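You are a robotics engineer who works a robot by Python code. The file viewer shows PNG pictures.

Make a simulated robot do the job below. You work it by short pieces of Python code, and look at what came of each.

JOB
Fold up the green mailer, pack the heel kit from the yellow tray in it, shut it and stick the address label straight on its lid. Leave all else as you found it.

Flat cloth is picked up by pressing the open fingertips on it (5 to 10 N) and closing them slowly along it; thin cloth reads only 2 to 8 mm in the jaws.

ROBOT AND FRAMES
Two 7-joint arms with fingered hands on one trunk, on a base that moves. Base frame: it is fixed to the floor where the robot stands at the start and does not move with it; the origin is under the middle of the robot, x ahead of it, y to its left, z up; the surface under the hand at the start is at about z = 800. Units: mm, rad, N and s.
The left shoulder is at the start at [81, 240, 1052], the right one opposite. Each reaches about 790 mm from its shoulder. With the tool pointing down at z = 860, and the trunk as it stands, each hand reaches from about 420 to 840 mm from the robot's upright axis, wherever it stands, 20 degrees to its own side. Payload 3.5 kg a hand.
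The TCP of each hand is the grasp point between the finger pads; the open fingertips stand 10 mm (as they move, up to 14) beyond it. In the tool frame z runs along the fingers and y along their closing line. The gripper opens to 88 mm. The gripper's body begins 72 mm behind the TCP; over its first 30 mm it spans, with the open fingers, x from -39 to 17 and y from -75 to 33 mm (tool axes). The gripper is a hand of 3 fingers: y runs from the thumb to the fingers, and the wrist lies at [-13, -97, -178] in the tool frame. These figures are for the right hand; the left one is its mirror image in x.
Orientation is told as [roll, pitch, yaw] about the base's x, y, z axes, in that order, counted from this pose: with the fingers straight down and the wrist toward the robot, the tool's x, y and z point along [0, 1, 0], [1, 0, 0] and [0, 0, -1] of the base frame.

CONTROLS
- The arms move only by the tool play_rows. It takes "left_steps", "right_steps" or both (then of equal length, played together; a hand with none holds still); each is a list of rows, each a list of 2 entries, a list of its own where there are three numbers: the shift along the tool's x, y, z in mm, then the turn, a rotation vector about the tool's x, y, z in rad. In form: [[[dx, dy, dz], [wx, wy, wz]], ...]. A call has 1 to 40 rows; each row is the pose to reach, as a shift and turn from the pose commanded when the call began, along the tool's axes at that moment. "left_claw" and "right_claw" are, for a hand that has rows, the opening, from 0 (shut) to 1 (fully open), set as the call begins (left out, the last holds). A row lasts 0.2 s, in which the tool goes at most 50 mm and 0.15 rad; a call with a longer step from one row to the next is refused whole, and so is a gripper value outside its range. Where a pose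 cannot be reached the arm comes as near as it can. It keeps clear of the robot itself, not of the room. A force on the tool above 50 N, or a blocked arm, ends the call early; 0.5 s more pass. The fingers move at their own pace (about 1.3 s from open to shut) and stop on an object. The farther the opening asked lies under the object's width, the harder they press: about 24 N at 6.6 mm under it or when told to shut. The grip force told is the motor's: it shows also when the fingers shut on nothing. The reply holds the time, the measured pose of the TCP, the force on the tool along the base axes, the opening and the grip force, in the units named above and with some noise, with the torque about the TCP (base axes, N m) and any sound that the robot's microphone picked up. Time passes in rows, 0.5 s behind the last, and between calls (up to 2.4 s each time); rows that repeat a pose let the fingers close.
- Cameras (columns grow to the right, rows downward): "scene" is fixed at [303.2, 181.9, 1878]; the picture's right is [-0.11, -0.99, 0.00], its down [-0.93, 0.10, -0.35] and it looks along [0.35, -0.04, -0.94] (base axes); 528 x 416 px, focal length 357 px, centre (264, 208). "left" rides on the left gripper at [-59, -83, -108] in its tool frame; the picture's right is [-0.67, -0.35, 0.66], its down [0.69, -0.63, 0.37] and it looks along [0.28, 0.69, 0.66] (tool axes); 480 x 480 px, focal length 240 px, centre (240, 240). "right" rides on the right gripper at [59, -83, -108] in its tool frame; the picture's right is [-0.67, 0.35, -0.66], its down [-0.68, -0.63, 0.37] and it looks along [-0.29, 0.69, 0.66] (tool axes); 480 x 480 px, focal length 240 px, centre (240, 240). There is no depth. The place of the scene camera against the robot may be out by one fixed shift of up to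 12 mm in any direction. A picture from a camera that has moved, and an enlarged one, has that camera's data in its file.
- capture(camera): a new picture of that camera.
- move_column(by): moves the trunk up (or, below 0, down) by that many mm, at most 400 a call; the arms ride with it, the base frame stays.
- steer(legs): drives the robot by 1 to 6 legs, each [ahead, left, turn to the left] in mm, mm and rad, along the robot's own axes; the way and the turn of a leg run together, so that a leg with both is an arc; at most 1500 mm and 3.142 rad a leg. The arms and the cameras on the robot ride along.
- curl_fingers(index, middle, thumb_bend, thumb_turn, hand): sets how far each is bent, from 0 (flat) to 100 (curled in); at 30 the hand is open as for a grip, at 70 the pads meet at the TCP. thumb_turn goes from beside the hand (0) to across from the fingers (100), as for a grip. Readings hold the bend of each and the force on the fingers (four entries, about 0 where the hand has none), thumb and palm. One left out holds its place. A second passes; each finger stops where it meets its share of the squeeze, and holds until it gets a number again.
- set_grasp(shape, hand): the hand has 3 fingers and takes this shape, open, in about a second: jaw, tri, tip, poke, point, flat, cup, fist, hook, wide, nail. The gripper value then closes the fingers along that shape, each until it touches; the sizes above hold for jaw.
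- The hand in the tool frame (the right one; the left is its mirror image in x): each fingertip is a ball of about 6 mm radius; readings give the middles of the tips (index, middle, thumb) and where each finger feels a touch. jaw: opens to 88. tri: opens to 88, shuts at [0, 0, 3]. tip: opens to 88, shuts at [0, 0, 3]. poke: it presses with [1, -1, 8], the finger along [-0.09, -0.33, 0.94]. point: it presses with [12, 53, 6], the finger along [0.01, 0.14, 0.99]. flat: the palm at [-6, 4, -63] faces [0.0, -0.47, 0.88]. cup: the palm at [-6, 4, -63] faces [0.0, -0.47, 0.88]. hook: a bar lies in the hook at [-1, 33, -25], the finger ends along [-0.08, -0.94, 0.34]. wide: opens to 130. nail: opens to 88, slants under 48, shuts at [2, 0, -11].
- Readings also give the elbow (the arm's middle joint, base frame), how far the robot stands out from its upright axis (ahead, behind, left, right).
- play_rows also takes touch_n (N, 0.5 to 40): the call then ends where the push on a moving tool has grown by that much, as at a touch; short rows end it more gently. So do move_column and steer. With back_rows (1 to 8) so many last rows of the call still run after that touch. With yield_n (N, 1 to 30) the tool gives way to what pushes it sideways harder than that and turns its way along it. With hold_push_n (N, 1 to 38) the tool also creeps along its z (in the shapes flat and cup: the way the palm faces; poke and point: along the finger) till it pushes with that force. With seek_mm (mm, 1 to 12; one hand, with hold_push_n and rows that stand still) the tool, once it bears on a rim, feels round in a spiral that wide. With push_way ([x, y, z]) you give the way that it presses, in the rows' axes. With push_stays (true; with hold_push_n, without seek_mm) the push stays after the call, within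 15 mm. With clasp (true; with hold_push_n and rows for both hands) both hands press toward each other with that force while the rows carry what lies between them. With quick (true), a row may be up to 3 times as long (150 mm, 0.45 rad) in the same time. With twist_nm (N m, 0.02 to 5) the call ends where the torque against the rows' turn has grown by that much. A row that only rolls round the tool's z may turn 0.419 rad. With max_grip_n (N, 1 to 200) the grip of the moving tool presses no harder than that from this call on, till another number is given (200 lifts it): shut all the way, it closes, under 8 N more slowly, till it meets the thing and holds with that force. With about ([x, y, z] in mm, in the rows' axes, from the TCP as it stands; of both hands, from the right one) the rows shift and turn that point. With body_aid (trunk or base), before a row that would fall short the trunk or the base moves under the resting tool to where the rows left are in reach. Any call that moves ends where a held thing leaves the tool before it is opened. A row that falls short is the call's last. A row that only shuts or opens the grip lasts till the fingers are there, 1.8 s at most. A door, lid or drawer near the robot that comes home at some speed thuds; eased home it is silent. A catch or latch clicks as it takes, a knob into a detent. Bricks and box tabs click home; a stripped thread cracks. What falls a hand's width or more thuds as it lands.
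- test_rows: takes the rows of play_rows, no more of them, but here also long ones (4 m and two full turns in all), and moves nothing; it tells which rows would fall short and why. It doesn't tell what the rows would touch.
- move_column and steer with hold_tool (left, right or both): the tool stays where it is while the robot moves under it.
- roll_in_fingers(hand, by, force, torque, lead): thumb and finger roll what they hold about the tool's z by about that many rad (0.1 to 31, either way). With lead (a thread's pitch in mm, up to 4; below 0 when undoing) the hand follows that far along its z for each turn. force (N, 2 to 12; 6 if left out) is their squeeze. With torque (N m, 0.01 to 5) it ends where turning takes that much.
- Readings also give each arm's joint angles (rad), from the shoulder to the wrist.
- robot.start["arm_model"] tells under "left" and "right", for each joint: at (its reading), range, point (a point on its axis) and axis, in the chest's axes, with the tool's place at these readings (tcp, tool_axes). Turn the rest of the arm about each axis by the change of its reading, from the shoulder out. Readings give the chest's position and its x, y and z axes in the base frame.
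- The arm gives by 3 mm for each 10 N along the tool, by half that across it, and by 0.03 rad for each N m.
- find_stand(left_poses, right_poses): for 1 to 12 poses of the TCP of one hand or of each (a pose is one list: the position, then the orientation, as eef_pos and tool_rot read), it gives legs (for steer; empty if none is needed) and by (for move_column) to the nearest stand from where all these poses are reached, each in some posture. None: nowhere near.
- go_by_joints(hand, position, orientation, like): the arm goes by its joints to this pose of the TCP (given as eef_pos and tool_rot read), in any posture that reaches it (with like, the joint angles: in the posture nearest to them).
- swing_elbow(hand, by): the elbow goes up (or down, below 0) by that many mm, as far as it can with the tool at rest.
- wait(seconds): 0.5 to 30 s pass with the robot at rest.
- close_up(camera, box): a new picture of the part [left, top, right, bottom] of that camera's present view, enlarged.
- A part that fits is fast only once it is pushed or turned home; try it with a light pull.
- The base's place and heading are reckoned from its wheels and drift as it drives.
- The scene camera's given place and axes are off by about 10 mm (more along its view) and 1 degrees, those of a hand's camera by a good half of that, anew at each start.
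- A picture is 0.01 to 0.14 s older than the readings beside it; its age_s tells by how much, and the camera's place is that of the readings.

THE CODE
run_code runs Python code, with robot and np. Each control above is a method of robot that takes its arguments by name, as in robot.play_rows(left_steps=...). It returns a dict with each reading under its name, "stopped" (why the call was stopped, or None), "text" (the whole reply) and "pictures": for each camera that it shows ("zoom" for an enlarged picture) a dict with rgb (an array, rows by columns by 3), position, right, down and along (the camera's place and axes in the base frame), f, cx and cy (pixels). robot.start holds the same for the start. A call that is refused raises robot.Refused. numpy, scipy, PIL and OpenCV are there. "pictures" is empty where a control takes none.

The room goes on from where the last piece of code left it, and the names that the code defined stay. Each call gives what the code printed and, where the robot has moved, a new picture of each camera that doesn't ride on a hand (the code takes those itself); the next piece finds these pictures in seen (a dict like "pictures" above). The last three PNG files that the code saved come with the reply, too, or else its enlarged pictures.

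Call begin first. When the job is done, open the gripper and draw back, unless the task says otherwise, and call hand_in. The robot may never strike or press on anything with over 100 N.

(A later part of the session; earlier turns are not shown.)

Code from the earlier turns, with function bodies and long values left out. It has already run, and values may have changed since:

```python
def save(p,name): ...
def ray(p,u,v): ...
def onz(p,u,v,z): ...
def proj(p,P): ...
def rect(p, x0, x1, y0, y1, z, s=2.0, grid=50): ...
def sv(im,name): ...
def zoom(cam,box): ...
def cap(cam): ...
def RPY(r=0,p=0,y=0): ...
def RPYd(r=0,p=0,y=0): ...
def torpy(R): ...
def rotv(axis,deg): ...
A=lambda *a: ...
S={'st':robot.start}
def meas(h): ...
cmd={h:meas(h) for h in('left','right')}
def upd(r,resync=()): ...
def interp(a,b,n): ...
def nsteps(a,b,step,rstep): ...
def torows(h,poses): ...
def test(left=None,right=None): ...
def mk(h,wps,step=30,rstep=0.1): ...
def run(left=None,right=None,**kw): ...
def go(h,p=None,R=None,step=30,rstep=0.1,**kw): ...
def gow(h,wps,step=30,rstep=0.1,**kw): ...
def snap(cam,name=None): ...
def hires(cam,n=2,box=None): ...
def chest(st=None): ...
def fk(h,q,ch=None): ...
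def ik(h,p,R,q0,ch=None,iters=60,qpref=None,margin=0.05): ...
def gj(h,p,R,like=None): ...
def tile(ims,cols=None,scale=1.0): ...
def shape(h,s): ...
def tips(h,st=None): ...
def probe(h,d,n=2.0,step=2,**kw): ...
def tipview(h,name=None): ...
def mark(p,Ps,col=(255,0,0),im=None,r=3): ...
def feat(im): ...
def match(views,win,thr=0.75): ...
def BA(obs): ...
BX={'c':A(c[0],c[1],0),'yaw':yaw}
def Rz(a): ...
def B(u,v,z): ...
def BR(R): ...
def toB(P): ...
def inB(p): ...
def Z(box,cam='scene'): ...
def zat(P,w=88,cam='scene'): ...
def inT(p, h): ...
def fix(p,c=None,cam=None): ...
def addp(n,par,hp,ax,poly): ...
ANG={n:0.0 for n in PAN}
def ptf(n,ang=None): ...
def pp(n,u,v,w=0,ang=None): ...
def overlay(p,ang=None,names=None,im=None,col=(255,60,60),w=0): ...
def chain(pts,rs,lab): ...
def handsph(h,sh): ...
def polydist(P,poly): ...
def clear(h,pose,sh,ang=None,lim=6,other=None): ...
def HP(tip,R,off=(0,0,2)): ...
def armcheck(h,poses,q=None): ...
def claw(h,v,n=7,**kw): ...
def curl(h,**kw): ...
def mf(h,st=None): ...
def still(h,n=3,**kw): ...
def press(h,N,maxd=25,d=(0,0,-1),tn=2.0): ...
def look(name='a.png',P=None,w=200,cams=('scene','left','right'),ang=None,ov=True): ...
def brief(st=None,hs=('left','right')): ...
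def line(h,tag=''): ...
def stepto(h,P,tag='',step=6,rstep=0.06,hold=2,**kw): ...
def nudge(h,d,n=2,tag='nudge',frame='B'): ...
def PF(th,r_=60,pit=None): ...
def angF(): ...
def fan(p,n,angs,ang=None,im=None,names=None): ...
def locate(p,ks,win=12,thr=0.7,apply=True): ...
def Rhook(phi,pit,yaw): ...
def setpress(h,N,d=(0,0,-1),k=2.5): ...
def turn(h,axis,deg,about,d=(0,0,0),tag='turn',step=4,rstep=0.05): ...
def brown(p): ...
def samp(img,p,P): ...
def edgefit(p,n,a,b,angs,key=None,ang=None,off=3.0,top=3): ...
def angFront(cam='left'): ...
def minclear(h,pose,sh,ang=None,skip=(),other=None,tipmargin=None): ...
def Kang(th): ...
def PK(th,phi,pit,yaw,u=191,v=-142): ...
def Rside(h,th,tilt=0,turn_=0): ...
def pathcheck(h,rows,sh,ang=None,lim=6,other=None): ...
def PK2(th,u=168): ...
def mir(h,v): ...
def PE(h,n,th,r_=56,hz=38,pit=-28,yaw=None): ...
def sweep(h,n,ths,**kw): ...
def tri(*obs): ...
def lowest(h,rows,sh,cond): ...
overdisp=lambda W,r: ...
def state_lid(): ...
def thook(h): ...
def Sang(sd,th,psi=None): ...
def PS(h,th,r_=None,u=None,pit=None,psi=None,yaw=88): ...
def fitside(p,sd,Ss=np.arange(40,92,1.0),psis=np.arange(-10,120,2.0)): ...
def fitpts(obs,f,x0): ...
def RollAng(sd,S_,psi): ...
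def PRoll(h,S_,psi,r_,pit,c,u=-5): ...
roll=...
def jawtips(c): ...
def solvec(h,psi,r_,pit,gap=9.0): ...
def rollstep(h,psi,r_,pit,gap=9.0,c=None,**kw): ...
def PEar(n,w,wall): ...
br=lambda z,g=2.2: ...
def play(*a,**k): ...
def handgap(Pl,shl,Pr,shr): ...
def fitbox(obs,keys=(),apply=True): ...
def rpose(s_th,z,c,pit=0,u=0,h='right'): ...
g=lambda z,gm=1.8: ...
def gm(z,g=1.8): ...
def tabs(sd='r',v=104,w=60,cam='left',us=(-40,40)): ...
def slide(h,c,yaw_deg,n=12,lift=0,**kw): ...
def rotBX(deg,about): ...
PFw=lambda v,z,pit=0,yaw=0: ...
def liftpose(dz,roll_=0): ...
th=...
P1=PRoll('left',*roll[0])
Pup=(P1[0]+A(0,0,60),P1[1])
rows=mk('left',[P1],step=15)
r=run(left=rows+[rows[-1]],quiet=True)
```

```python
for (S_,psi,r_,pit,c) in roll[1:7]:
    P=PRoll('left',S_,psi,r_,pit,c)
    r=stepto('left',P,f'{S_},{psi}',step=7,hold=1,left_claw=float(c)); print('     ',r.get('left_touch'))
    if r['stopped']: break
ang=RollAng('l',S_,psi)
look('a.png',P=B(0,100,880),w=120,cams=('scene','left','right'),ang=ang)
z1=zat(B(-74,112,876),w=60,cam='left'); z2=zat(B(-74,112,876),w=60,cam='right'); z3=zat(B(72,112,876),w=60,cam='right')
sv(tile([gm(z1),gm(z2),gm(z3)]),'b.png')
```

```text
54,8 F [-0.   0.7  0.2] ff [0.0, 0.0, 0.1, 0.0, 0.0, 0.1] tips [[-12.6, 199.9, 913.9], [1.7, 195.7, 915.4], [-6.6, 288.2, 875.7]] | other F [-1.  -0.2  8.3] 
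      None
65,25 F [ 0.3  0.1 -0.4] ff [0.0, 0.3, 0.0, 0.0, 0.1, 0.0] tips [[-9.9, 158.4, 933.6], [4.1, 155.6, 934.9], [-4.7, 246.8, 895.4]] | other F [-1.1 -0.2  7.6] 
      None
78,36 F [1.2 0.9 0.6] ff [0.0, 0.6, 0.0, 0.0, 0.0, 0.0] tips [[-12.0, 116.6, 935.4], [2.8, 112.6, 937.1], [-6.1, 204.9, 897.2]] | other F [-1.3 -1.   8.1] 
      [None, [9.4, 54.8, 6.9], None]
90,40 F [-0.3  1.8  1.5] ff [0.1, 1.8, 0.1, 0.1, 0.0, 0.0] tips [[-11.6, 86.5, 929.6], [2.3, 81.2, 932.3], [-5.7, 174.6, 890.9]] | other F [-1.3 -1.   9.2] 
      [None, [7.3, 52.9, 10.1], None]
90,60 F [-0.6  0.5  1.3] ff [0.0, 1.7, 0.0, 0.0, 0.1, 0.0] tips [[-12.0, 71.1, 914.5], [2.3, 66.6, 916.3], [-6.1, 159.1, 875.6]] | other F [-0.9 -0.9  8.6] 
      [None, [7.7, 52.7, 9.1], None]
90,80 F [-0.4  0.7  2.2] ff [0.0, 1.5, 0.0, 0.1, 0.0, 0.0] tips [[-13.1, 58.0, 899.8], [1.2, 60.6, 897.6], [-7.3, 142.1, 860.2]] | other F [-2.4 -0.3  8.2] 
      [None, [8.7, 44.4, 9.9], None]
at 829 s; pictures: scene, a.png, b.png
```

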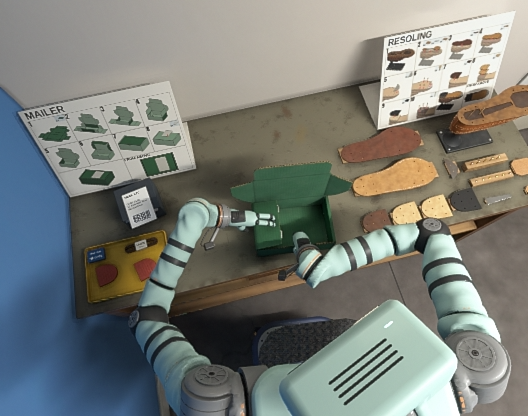

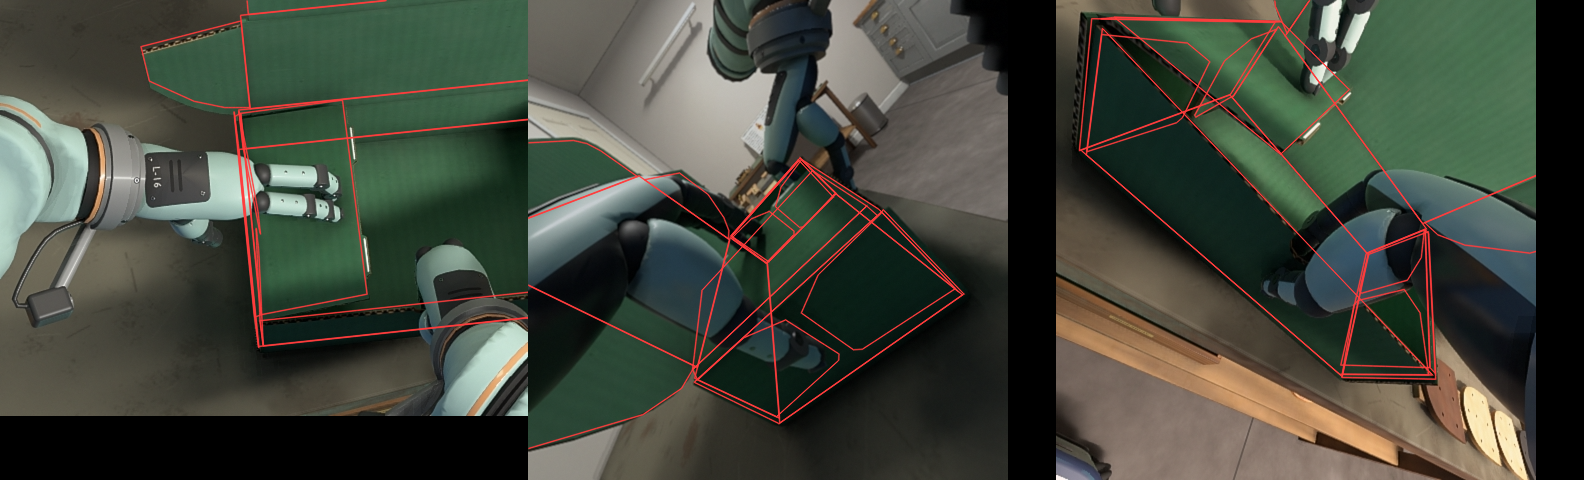

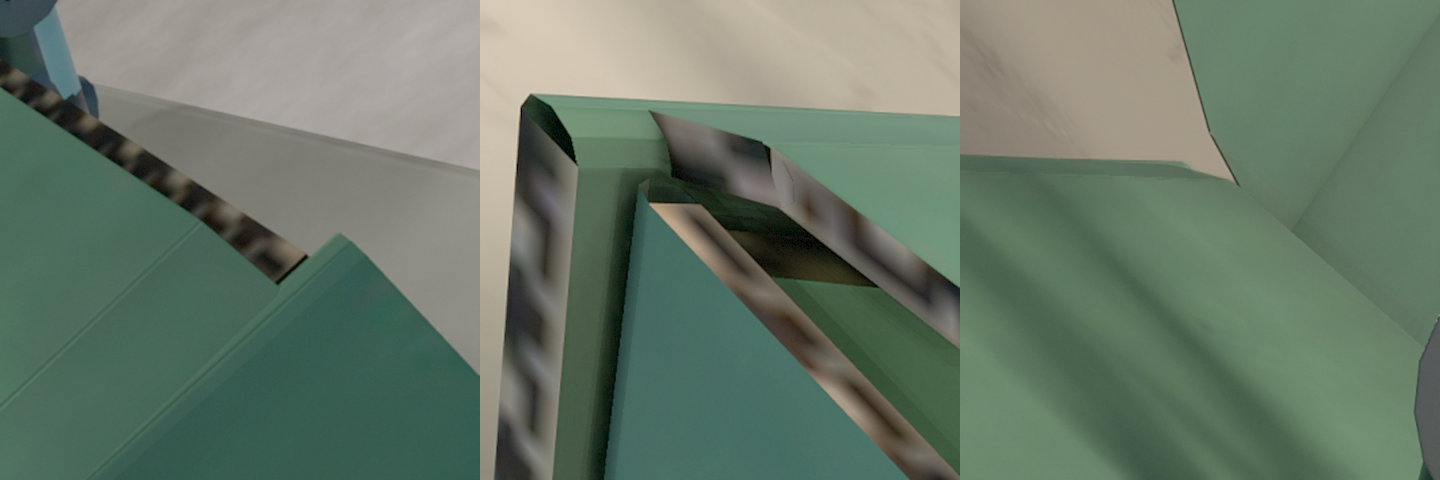

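```python
for psi,r_,pit in [(92,54,-22),(104,53,-19),(116,53,-16),(128,52,-12)]:
    r=rollstep('left',psi,r_,pit,gap=9.5)
    if r['stopped'] or max(r['left_finger forces'][:2])>5: break
ang=RollAng('l',90,psi)
look('a.png',P=B(0,100,880),w=120,cams=('scene','left','right'),ang=ang)
z1=zat(B(-74,112,876),w=60,cam='left'); z2=zat(B(-74,112,876),w=60,cam='right'); z3=zat(B(72,112,876),w=60,cam='right')
sv(tile([gm(z1),gm(z2),gm(z3)]),'b.png')
```

```text
92 c=0.70 F [0.3 3.  1.7] ff [1.5, 0.0, 0.0, 0.0, 1.0, 0.0] tips [[-12.7, 64.7, 884.6], [1.6, 59.5, 886.5], [-7.1, 124.2, 860.2]] | other F [-1.9 -0.6  8.3] 
      [[-7.0, 31.4, 9.2], None, [0.7, -28.6, 4.9]] 57.7
104 c=0.69 F [ 0.3 -0.2  1.3] ff [0.2, 1.1, 0.0, 0.0, 0.0, 0.0] tips [[-13.6, 57.5, 873.8], [1.7, 56.3, 874.4], [-7.8, 126.7, 851.5]] | other F [-1.8  0.4  7.8] 
      [None, [9.3, 37.2, 10.1], None] 59.5
116 c=0.65 F [-0.  -0.2  1.8] ff [0.1, 1.2, 0.1, 0.1, 0.0, 0.1] tips [[-14.4, 59.0, 861.9], [-1.4, 58.8, 863.1], [-8.7, 127.8, 844.0]] | other F [-1.9  0.4  8. ] 
      [None, [10.7, 34.6, 9.4], None] 57.2
128 c=0.58 F [-0.  -0.7  1.4] ff [0.6, 0.9, 0.1, 0.1, 0.0, 0.1] tips [[-13.0, 65.3, 852.9], [1.4, 64.3, 852.9], [-8.0, 127.4, 840.0]] | other F [-1.8  1.   7.9] 
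      [[-4.8, 28.0, 7.6], [10.6, 29.1, 7.5], None] 51.1
at 834 s; pictures: scene, a.png, b.png
```

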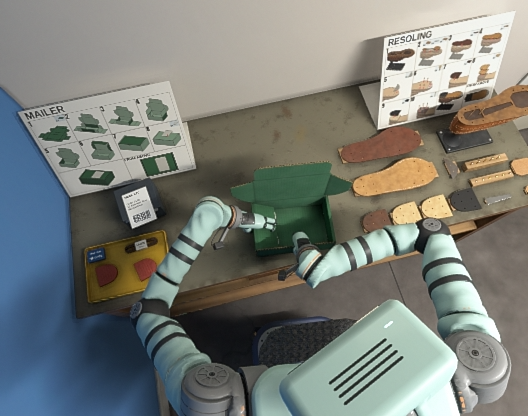

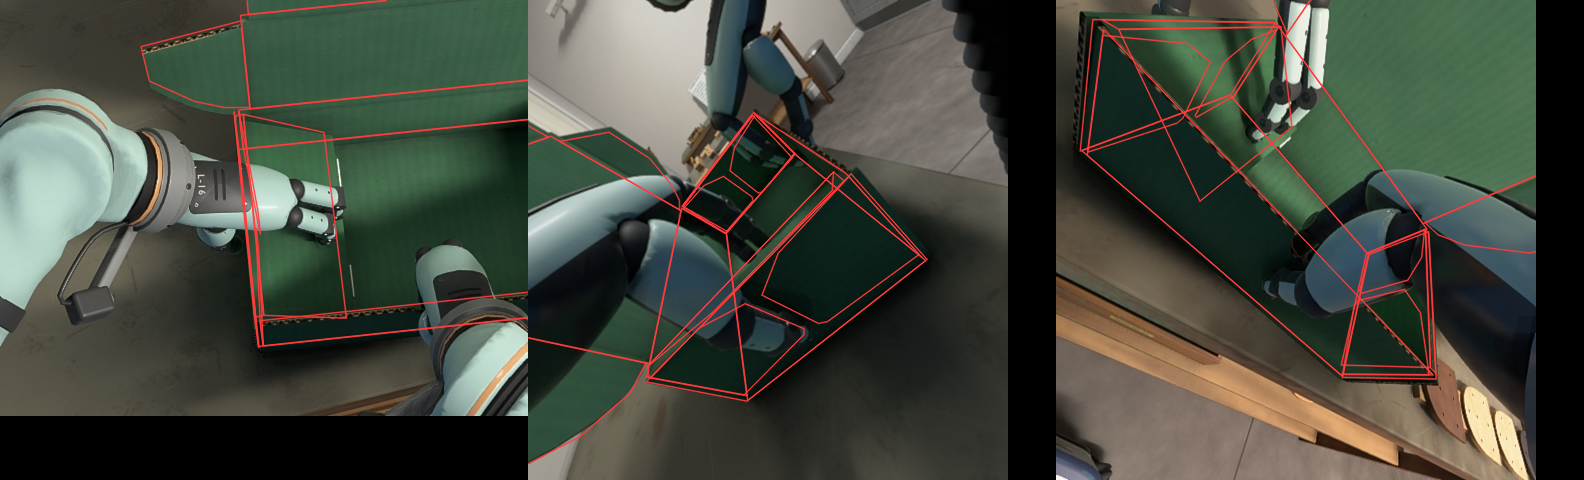

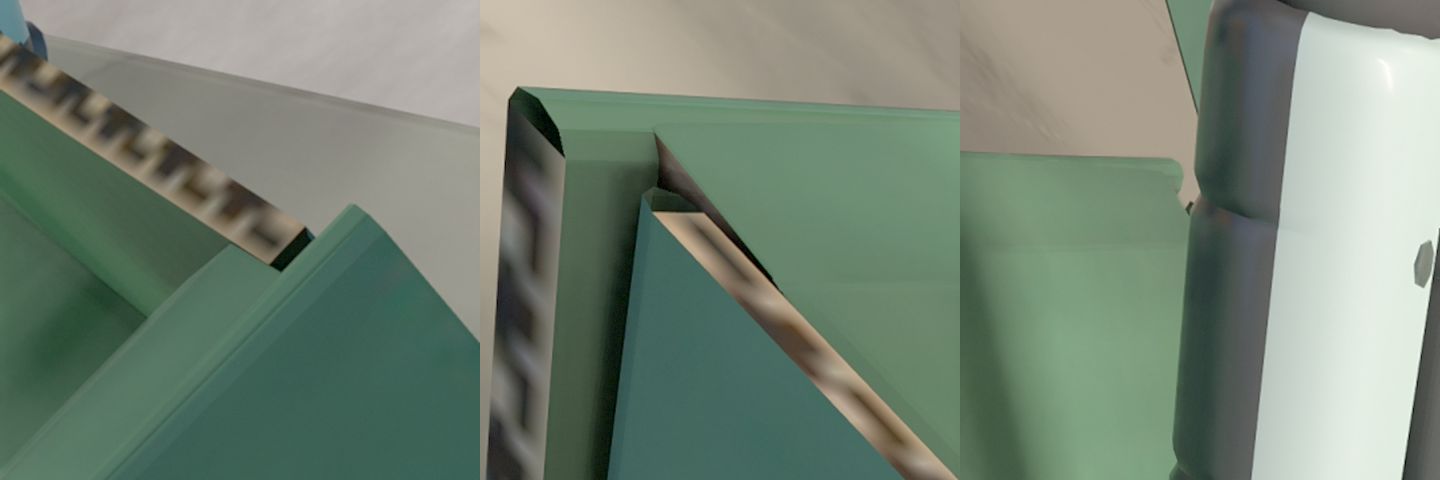

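```python
for psi,r_,pit in [(140,51,-8),(152,50,-4),(162,49,-2),(171,48,0)]:
    r=rollstep('left',psi,r_,pit,gap=8.5)
    if r['stopped']: print('stop')
P=rpose(-7.0,28,0.09,0,u=-5,h='left')
r=stepto('left',P,'squeeze',step=2,hold=7,left_claw=0.0,max_grip_n=14); print(r.get('left_touch'),r['left_opening'])
z2=zat(B(-74,112,876),w=60,cam='right'); z3=zat(B(40,106,804),w=70,cam='right'); z4=zat(B(0,106,815),w=40)
sv(tile([gm(z2),gm(z3),gm(z4)]),'b.png')
```

```text
140 c=0.48 F [-0.4  0.1  2. ] ff [1.7, 0.8, 0.0, 0.0, 3.1, 0.1] tips [[-11.8, 74.0, 843.6], [2.3, 72.2, 843.9], [-6.1, 122.9, 837.6]] | other F [-1.6  1.2  7.7] 
      [[-4.5, 21.6, 5.8], [8.5, 21.5, 7.0], [-0.2, -21.8, 3.0]] 39.8
152 c=0.38 F [-0.   2.3  3.4] ff [1.1, 0.6, 0.0, 0.1, 1.3, 0.0] tips [[-11.5, 82.2, 837.8], [1.6, 81.5, 837.6], [-6.6, 125.0, 835.1]] | other F [-1.3  0.7  7.5] 
      [[-5.4, 16.6, 5.0], [9.0, 17.4, 5.7], [-0.3, -16.0, 1.9]] 31.5
162 c=0.29 F [0.4 2.3 2.8] ff [1.4, 0.4, 0.0, 0.0, 2.0, 0.1] tips [[-14.4, 90.0, 833.7], [1.0, 88.5, 833.4], [-8.8, 124.4, 832.7]] | other F [-1.2  0.5  7.8] 
      [[-4.9, 11.9, 3.4], [8.9, 12.9, 4.3], [-0.2, -12.0, 2.2]] 24.5
171 c=0.21 F [ 0.4 -4.2  3.5] ff [8.9, 4.0, 0.0, 0.0, 7.6, 0.0] tips [[-14.4, 92.4, 831.0], [0.5, 92.6, 830.6], [-8.1, 123.9, 831.2]] | other F [-0.8  2.7  7.4] 
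      [[-5.1, 13.4, 4.1], [9.3, 13.8, 4.3], [0.6, -9.8, 1.9]] 22.5
squeeze F [-2.6 -8.9  3.9] ff [11.3, 6.0, 0.1, 0.0, 7.5, 0.0] tips [[-11.5, 94.3, 831.3], [3.6, 93.9, 830.9], [-6.0, 124.3, 831.6]] | other F [1.3 4.7 6.6] 
[[-5.4, 14.1, 4.3], [9.4, 14.5, 4.0], [-1.1, -9.8, 1.2]] 22.5
at 841 s; pictures: scene, b.png
```

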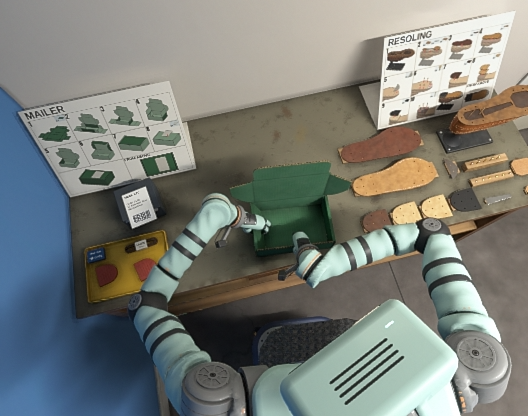

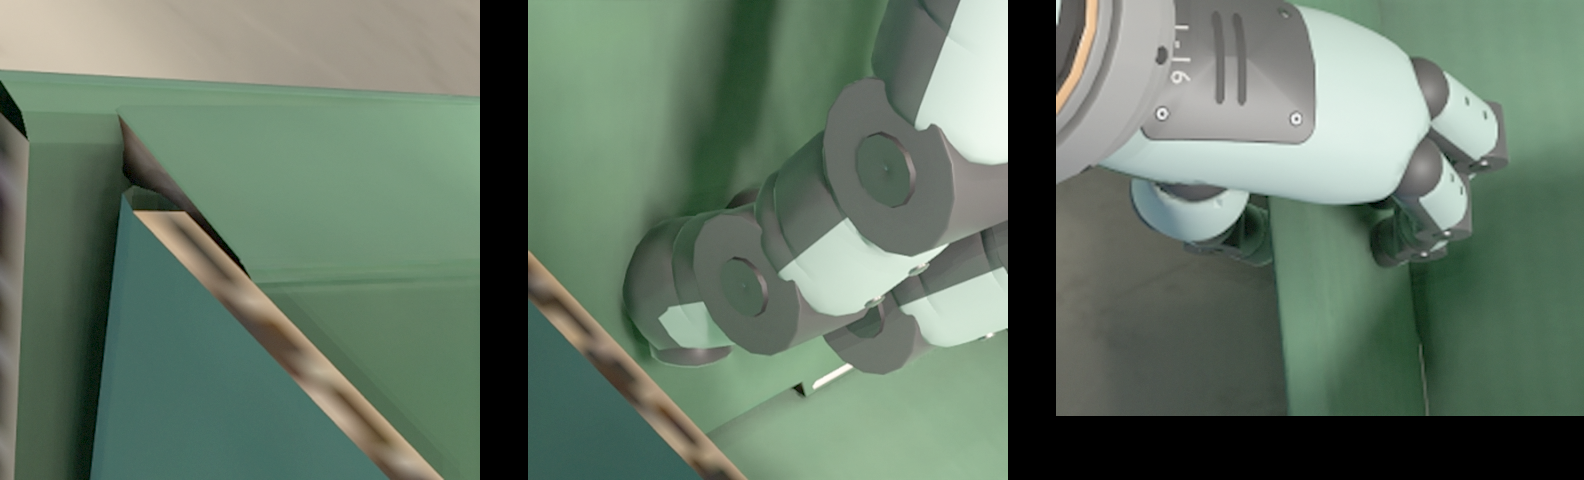

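```python
nudge('left',(0,-3.0,1.5),n=2)
r=play(left=[cmd['left']]*8,left_claw=0.0,max_grip_n=200,quiet=True); line('left'); print(r.get('left_touch'),r['left_opening'],r['left_grip_force'])
z2=zat(B(-74,112,876),w=60,cam='right'); z3=zat(B(40,106,804),w=70,cam='right'); z4=zat(B(0,106,815),w=40)
sv(tile([gm(z2),gm(z3),gm(z4)]),'b.png')
```

```text
nudge F [-2.6 -3.8  0.9] ff [8.4, 4.1, 0.1, 0.1, 8.8, 0.0] tips [[-12.0, 93.1, 831.9], [1.4, 92.0, 832.3], [-6.1, 124.3, 832.8]] | other F [2.1 2.4 6.5] 
 F [-3.3 -1.9  0.5] ff [11.9, 5.7, 0.0, 0.0, 17.6, 0.1] tips [[-11.1, 97.9, 832.1], [2.6, 97.4, 832.3], [-6.3, 123.7, 832.1]] | other F [2.8 1.1 6.5] 
[[-4.4, 9.9, 2.8], [9.2, 9.5, 2.4], [0.4, -9.4, 1.7]] 19.2 24.2
at 845 s; pictures: scene, b.png
```

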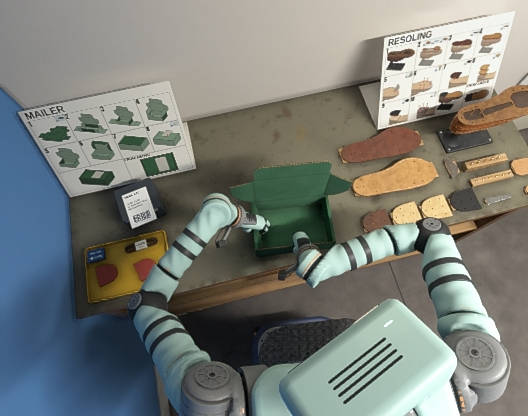

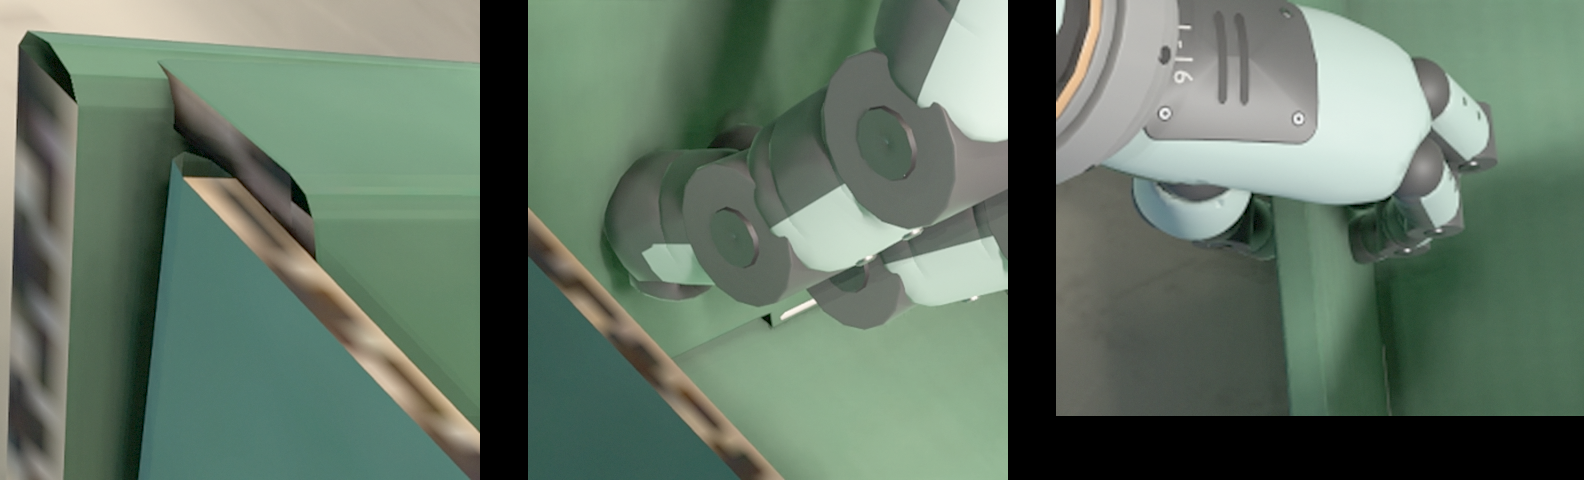

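```python
r=still('left',5); line('left'); print(r['left_opening'])
for d in [(-1,1.0,1.5),(0,1.0,1.5),(0,1.0,1.0)]:
    r=nudge('left',d,n=4); print('    ',r['left_opening'],r['left_grip_force'],r.get('heard'))
    if r['left_opening']<12: break
z2=zat(B(-74,112,876),w=60,cam='right'); z3=zat(B(40,106,804),w=70,cam='right'); z4=zat(B(0,106,815),w=40)
sv(tile([gm(z2),gm(z3),gm(z4)]),'b.png')
```

```text
F [-2.   0.9 -0.1] ff [9.9, 5.2, 0.0, 0.0, 17.2, 0.0] tips [[-8.8, 104.5, 831.7], [3.3, 104.3, 832.6], [-4.3, 121.1, 830.9]] | other F [1.9 0.6 6.6] 
14.0
nudge F [ 2.1  1.3 -0. ] ff [10.9, 5.7, 0.0, 0.0, 17.8, 0.1] tips [[-8.6, 105.0, 832.9], [3.8, 104.8, 834.8], [-3.9, 119.8, 833.5]] | other F [-0.8 -0.8  7. ] 
     12.2 23.7 None
nudge F [ 0.1 -1.5 -0.1] ff [12.1, 7.3, 0.1, 0.0, 16.6, 0.1] tips [[-9.7, 105.1, 834.1], [1.9, 103.9, 836.6], [-5.0, 120.8, 835.1]] | other F [-1.  -0.1  6.4] 
     11.8 25.0 None
at 849 s; pictures: scene, b.png
```

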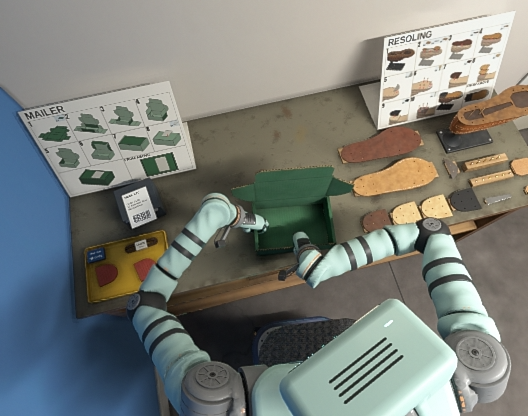

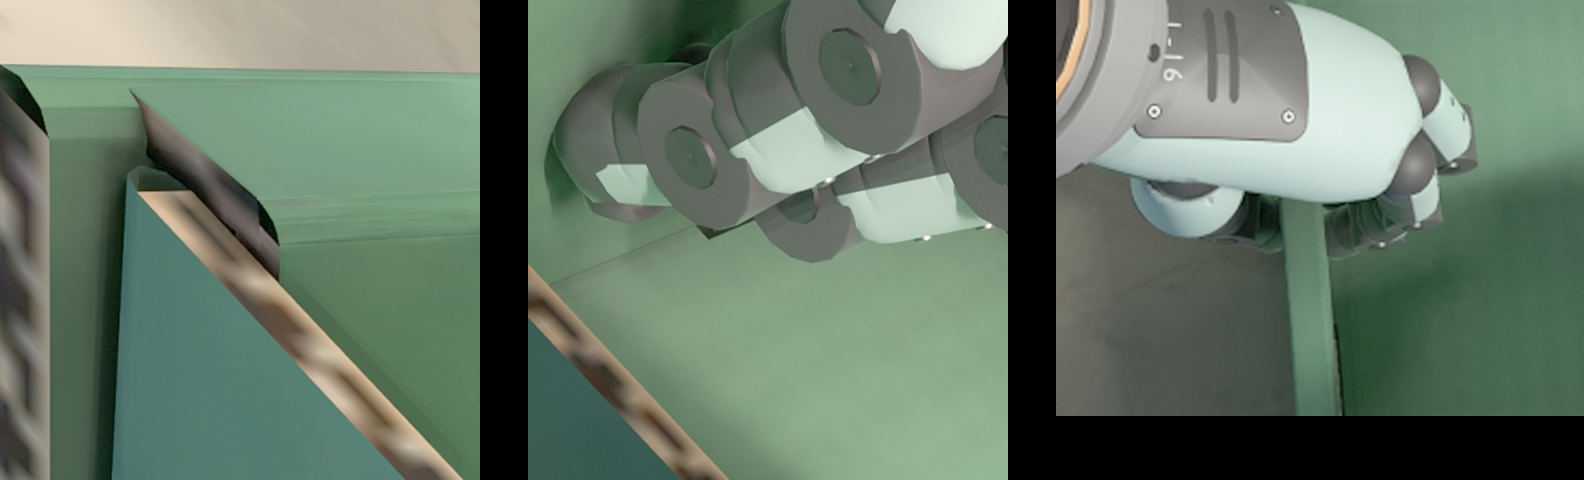

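```python
for d in [(0,0,-3),(0,0,-3),(0,0,-2),(0,0,-2)]:
    r=nudge('left',d,n=3); print('    ',r['left_opening'],r['left_grip_force'],r.get('heard'))
    if r.get('heard') or mf('left')[2]>14: break
z2=zat(B(-74,112,876),w=60,cam='right'); z3=zat(B(40,106,804),w=70,cam='right'); z4=zat(B(0,106,815),w=40)
sv(tile([gm(z2),gm(z3),gm(z4)]),'b.png')
```

```text
nudge F [-0.3 -1.8  0.1] ff [12.3, 7.2, 0.1, 0.0, 17.1, 0.0] tips [[-8.9, 105.6, 832.2], [2.7, 104.4, 834.7], [-4.3, 121.3, 833.2]] | other F [1.5 1.3 6.3] 
     11.8 24.4 None
nudge F [ 0.2 -1.9  2.5] ff [11.8, 6.6, 0.1, 0.1, 17.5, 0.0] tips [[-12.5, 104.8, 830.0], [1.9, 104.1, 832.4], [-7.2, 122.0, 831.3]] | other F [2.  1.4 5.7] 
     11.4 23.7 None
   ** new: {'heard': 'click, click'}
nudge F [1.5 0.5 6.5] ff [11.6, 6.3, 0.0, 0.0, 18.5, 0.0] tips [[-15.0, 105.0, 829.4], [3.3, 103.8, 830.6], [-7.7, 121.3, 830.1]] | other F [1.4 1.  5.8] ['heard: click, click']
     10.7 24.1 click, click
at 852 s; pictures: scene, b.png
```

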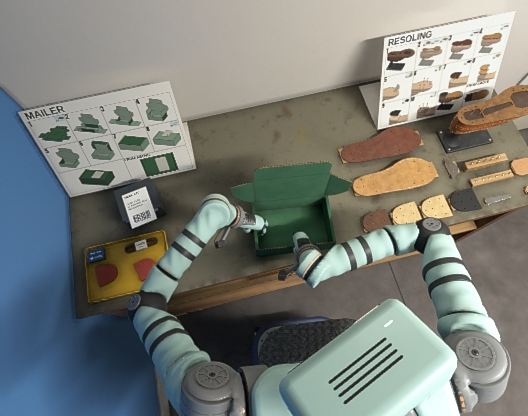

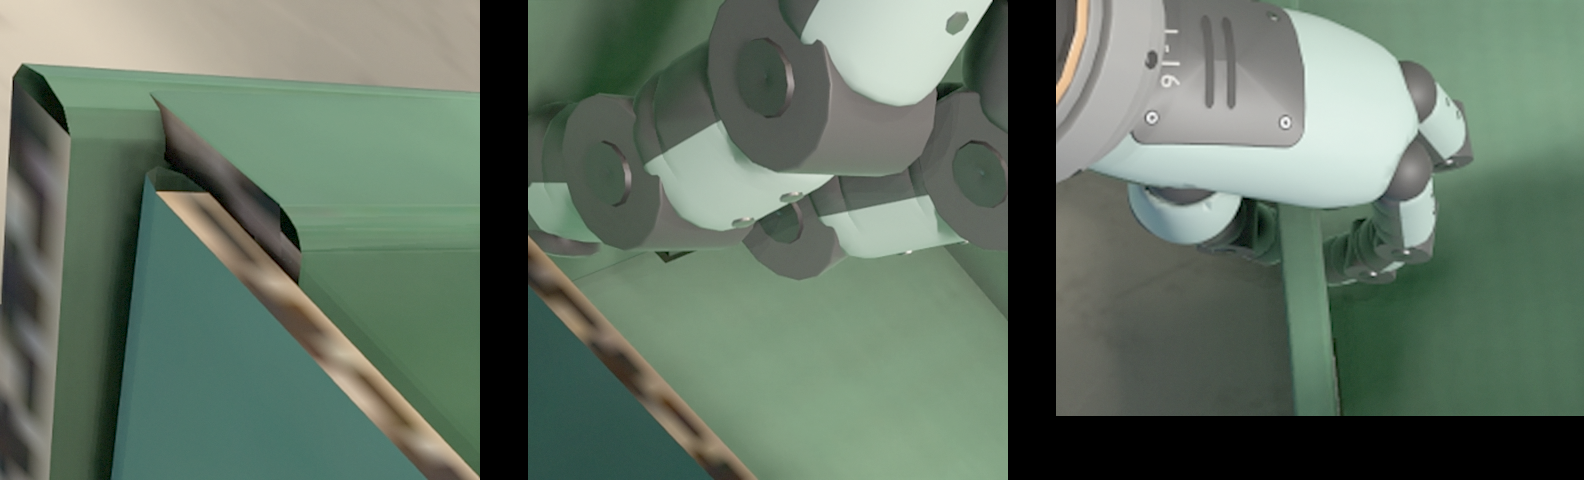

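```python
r=nudge('left',(0,0,-2),n=3)
r=nudge('left',(0,0,3),n=1)
stepto('left',cmd['left'],'open',hold=6,left_claw=0.4)
r=go('left',cmd['left'][0]+A(0,0,85),step=20,quiet=True); line('left')
r=go('left',B(-40,230,990),BR(RPYd(0,-15,-80)),step=25,quiet=True); line('left'); print(r['left_elbow'])
z3=zat(B(40,106,804),w=60,cam='right'); z4=zat(B(0,106,815),w=40); z5=zat(B(0,0,850),w=130)
sv(tile([gm(z3),gm(z4),overlay(z5)]),'b.png')
ANG.update(Sl=90,Rl=90,Il=90,eFl=90,eKl=90,eFr=90,eKr=90)
```

```text
nudge F [ 1.5  0.4 10.2] ff [11.9, 6.7, 0.0, 0.0, 19.3, 0.0] tips [[-15.1, 105.3, 830.0], [1.0, 105.4, 831.3], [-7.4, 122.3, 830.3]] | other F [2.2 1.9 5.7] 
nudge F [-0.8  0.7  5.9] ff [10.8, 6.4, 0.0, 0.0, 17.7, 0.1] tips [[-12.8, 105.8, 829.5], [0.7, 105.5, 831.8], [-7.7, 122.4, 830.8]] | other F [0.7 1.9 5.3] 
   ** new: {'heard': 'click, click'}
open F [ 0.1 -0.1  0.3] ff [0.0, 0.0, 0.0, 0.1, 0.0, 0.0] tips [[-12.5, 91.2, 828.6], [0.8, 90.1, 829.2], [-8.5, 137.8, 829.4]] | other F [0.4 1.4 5.6] ['heard: click, click']
 F [ 0.7 -0.2  0.3] ff [0.1, 0.1, 0.0, 0.1, 0.0, 0.0] tips [[-11.9, 90.8, 911.4], [1.4, 89.7, 912.2], [-7.9, 137.4, 912.3]] | other F [-0.4  2.1  6.5] 
 F [ 0.6  0.1 -0.7] ff [0.0, 0.0, 0.0, 0.0, 0.1, 0.0] tips [[-39.4, 207.2, 993.6], [-26.2, 208.6, 994.5], [-43.4, 252.5, 982.5]] | other F [-0.7  1.6  6.3] 
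[317.0, 556.4, 1081.1]
at 861 s; pictures: scene, b.png
```

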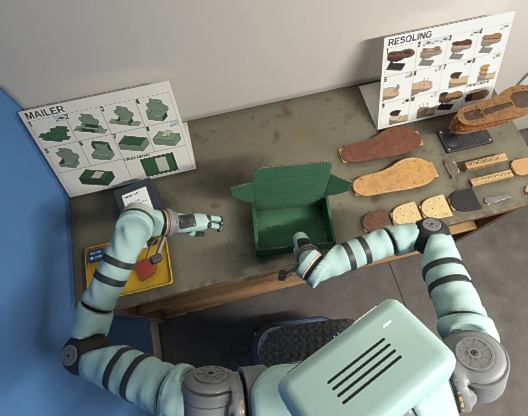

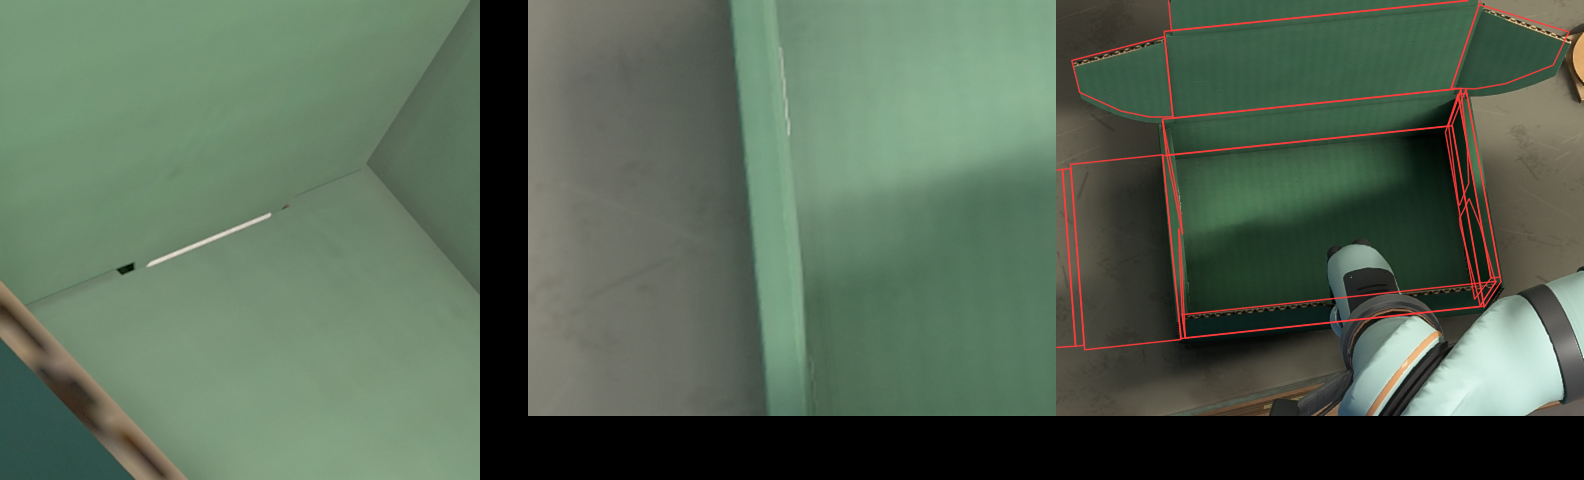

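```python
nudge('right',(0,0,3),n=1)
stepto('right',cmd['right'],'open',hold=6,right_claw=0.35)
r=go('right',cmd['right'][0]+A(0,0,75),step=20,quiet=True); line('right')
# right hand looks at the left wall from above the box's right half
Pr=(B(-20,-50,935),BR(RPYd(0,-10,75)))
rows=mk('right',[Pr],step=25); print(test(right=rows)['text'][:100]); pathcheck('right',rows,0.35,lim=10)
r=run(right=rows+[rows[-1]],quiet=True); line('right')
ims=[gm(zat(B(u,107,804),w=44,cam='right'),1.4) for u in(-40,40)]
cR=fix(dict(cap('right'),cam='right')); print(toB(cR['position']))
sv(tile(ims+[gm(cR,1.2)]),'a.png')
```

```text
nudge F [-0.8 -0.   1.6] ff [15.0, 7.2, 0.0, 0.1, 22.4, 0.0] tips [[-71.5, -1.6, 839.2], [-70.6, -13.1, 839.2], [-81.7, -6.7, 840.3]] | other F [-0.4  0.4  0.6] 
open F [ 0.1  0.2 -0.1] ff [0.0, 0.1, 0.1, 0.1, 0.1, 0.0] tips [[-55.1, -1.3, 840.5], [-55.6, -15.8, 840.5], [-98.0, -7.2, 841.0]] | other F [-0.  -0.  -0.1] 
 F [-0.2 -0.5  0.6] ff [0.1, 0.1, 0.0, 0.0, 0.1, 0.1] tips [[-54.2, -1.6, 915.8], [-54.7, -16.1, 915.8], [-97.1, -7.5, 916.1]] | other F [ 0.6 -0.3 -0.6] 
every row is in reach
right fingertips at the last pose, as now bent (base frame): [[604.0, 39.0, 93
 path right 14 rows; close: [] ... 
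 F [-0.1 -0.1 -0.7] ff [0.1, 0.1, 0.0, 0.0, 0.1, 0.1] tips [[-19.6, -28.3, 935.7], [-5.7, -32.5, 935.7], [-24.6, -70.7, 928.4]] | other F [-0.2 -0.9  0.6] 
[ -90.35 -132.74 1022.31]
at 869 s; pictures: scene, a.png
```

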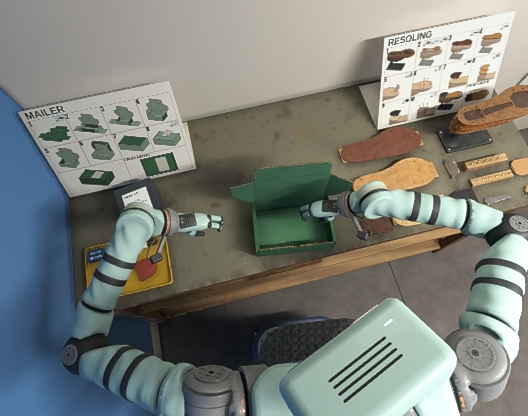

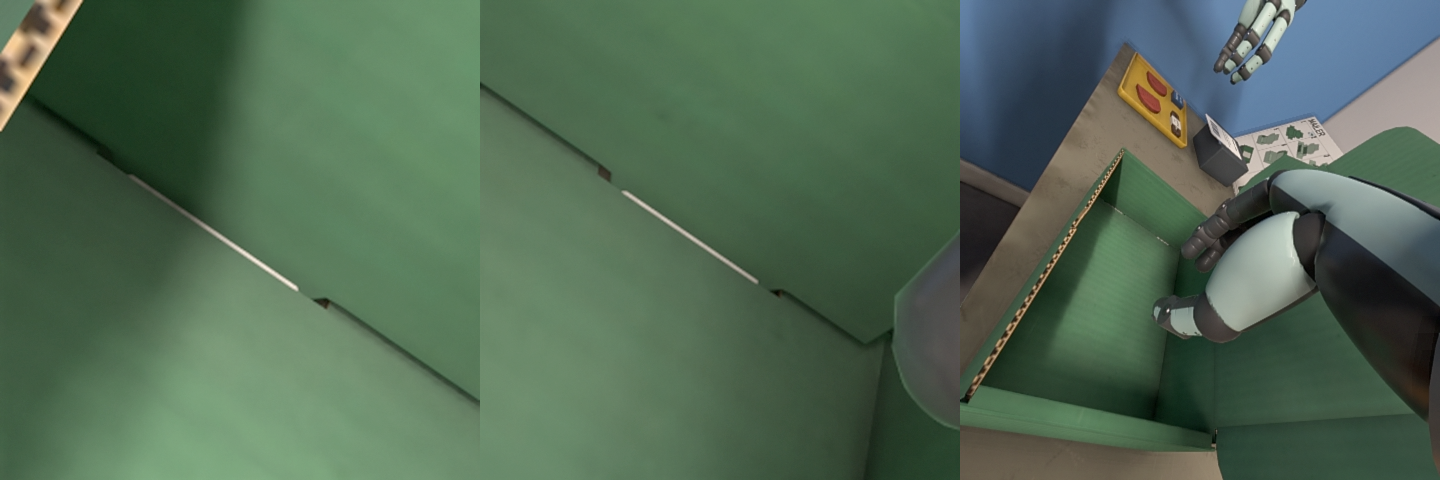

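```python
r=go('right',B(-60,-170,980),BR(RPYd(0,-10,70)),step=25,quiet=True); line('right')
zr=zat(A(565,575,810),w=110,cam='right')
r=go('left',B(-60,60,960),BR(RPYd(0,-15,-70)),step=25,quiet=True); line('left'); print(r['left_elbow'])
zt=Z([80,228,176,304]); S['zt']=zt
im=rect(zt,450,690,420,730,808,s=3,grid=50)
sv(tile([np.asarray(zt['rgb']).astype(np.uint8),gm(zr,1.2)]),'a.png'); sv(im.astype(np.uint8),'b.png')
```

```text
F [ 0.8 -0.8 -0.3] ff [0.0, 0.0, 0.0, 0.1, 0.0, 0.0] tips [[-57.3, -148.2, 979.5], [-43.8, -153.5, 979.5], [-65.9, -190.0, 972.3]] | other F [-0.5  0.5 -0.5] 
 F [0.1 0.4 0.3] ff [0.0, 0.1, 0.1, 0.1, 0.0, 0.0] tips [[-55.3, 35.9, 960.0], [-42.5, 39.7, 961.0], [-67.1, 79.8, 948.8]] | other F [ 0.1 -0.2 -0.3] 
[378.3, 496.9, 1025.8]
at 873 s; pictures: scene, a.png, b.png
```

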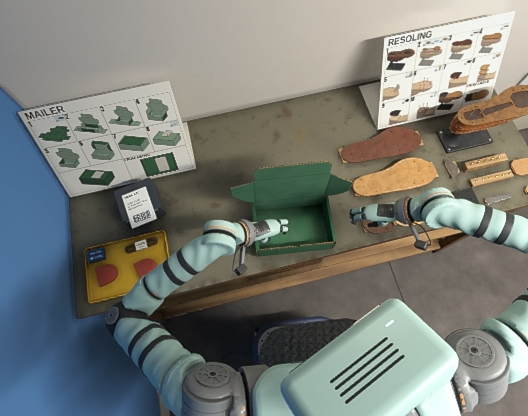

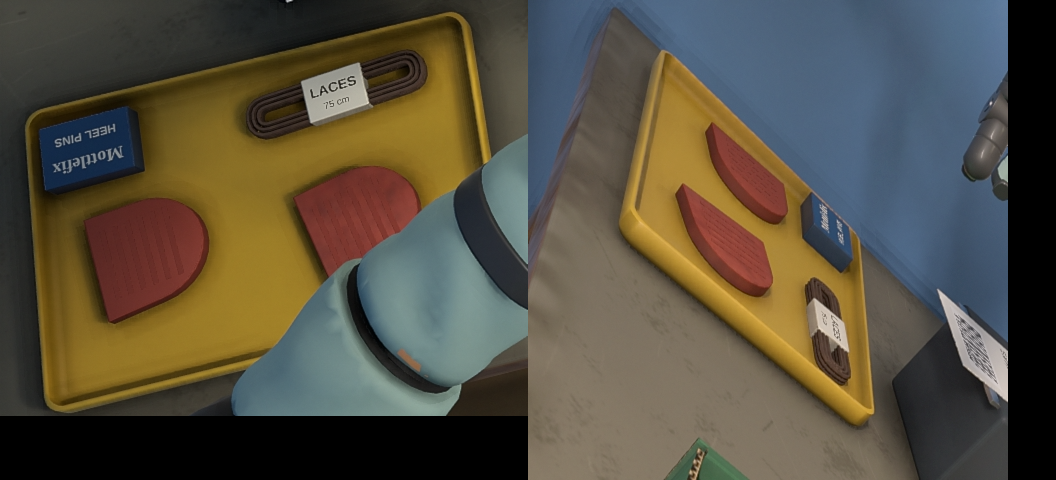

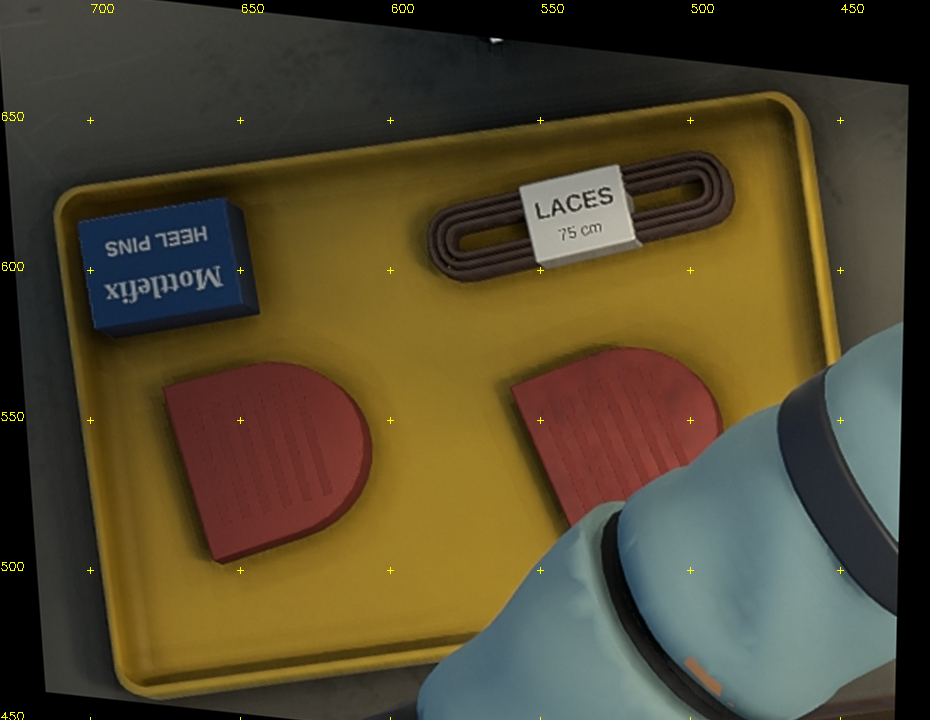

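```python
ims=[np.asarray(Z(b)['rgb']).astype(np.uint8) for b in ([10,78,110,157],[100,72,200,151],[30,130,130,209],[110,120,210,199])]
sv(tile(ims,cols=2,scale=1.5),'a.png')
sv(np.asarray(Z([105,175,175,235])['rgb']).astype(np.uint8),'b.png')
```

```text
at 873 s; pictures: a.png, b.png
```

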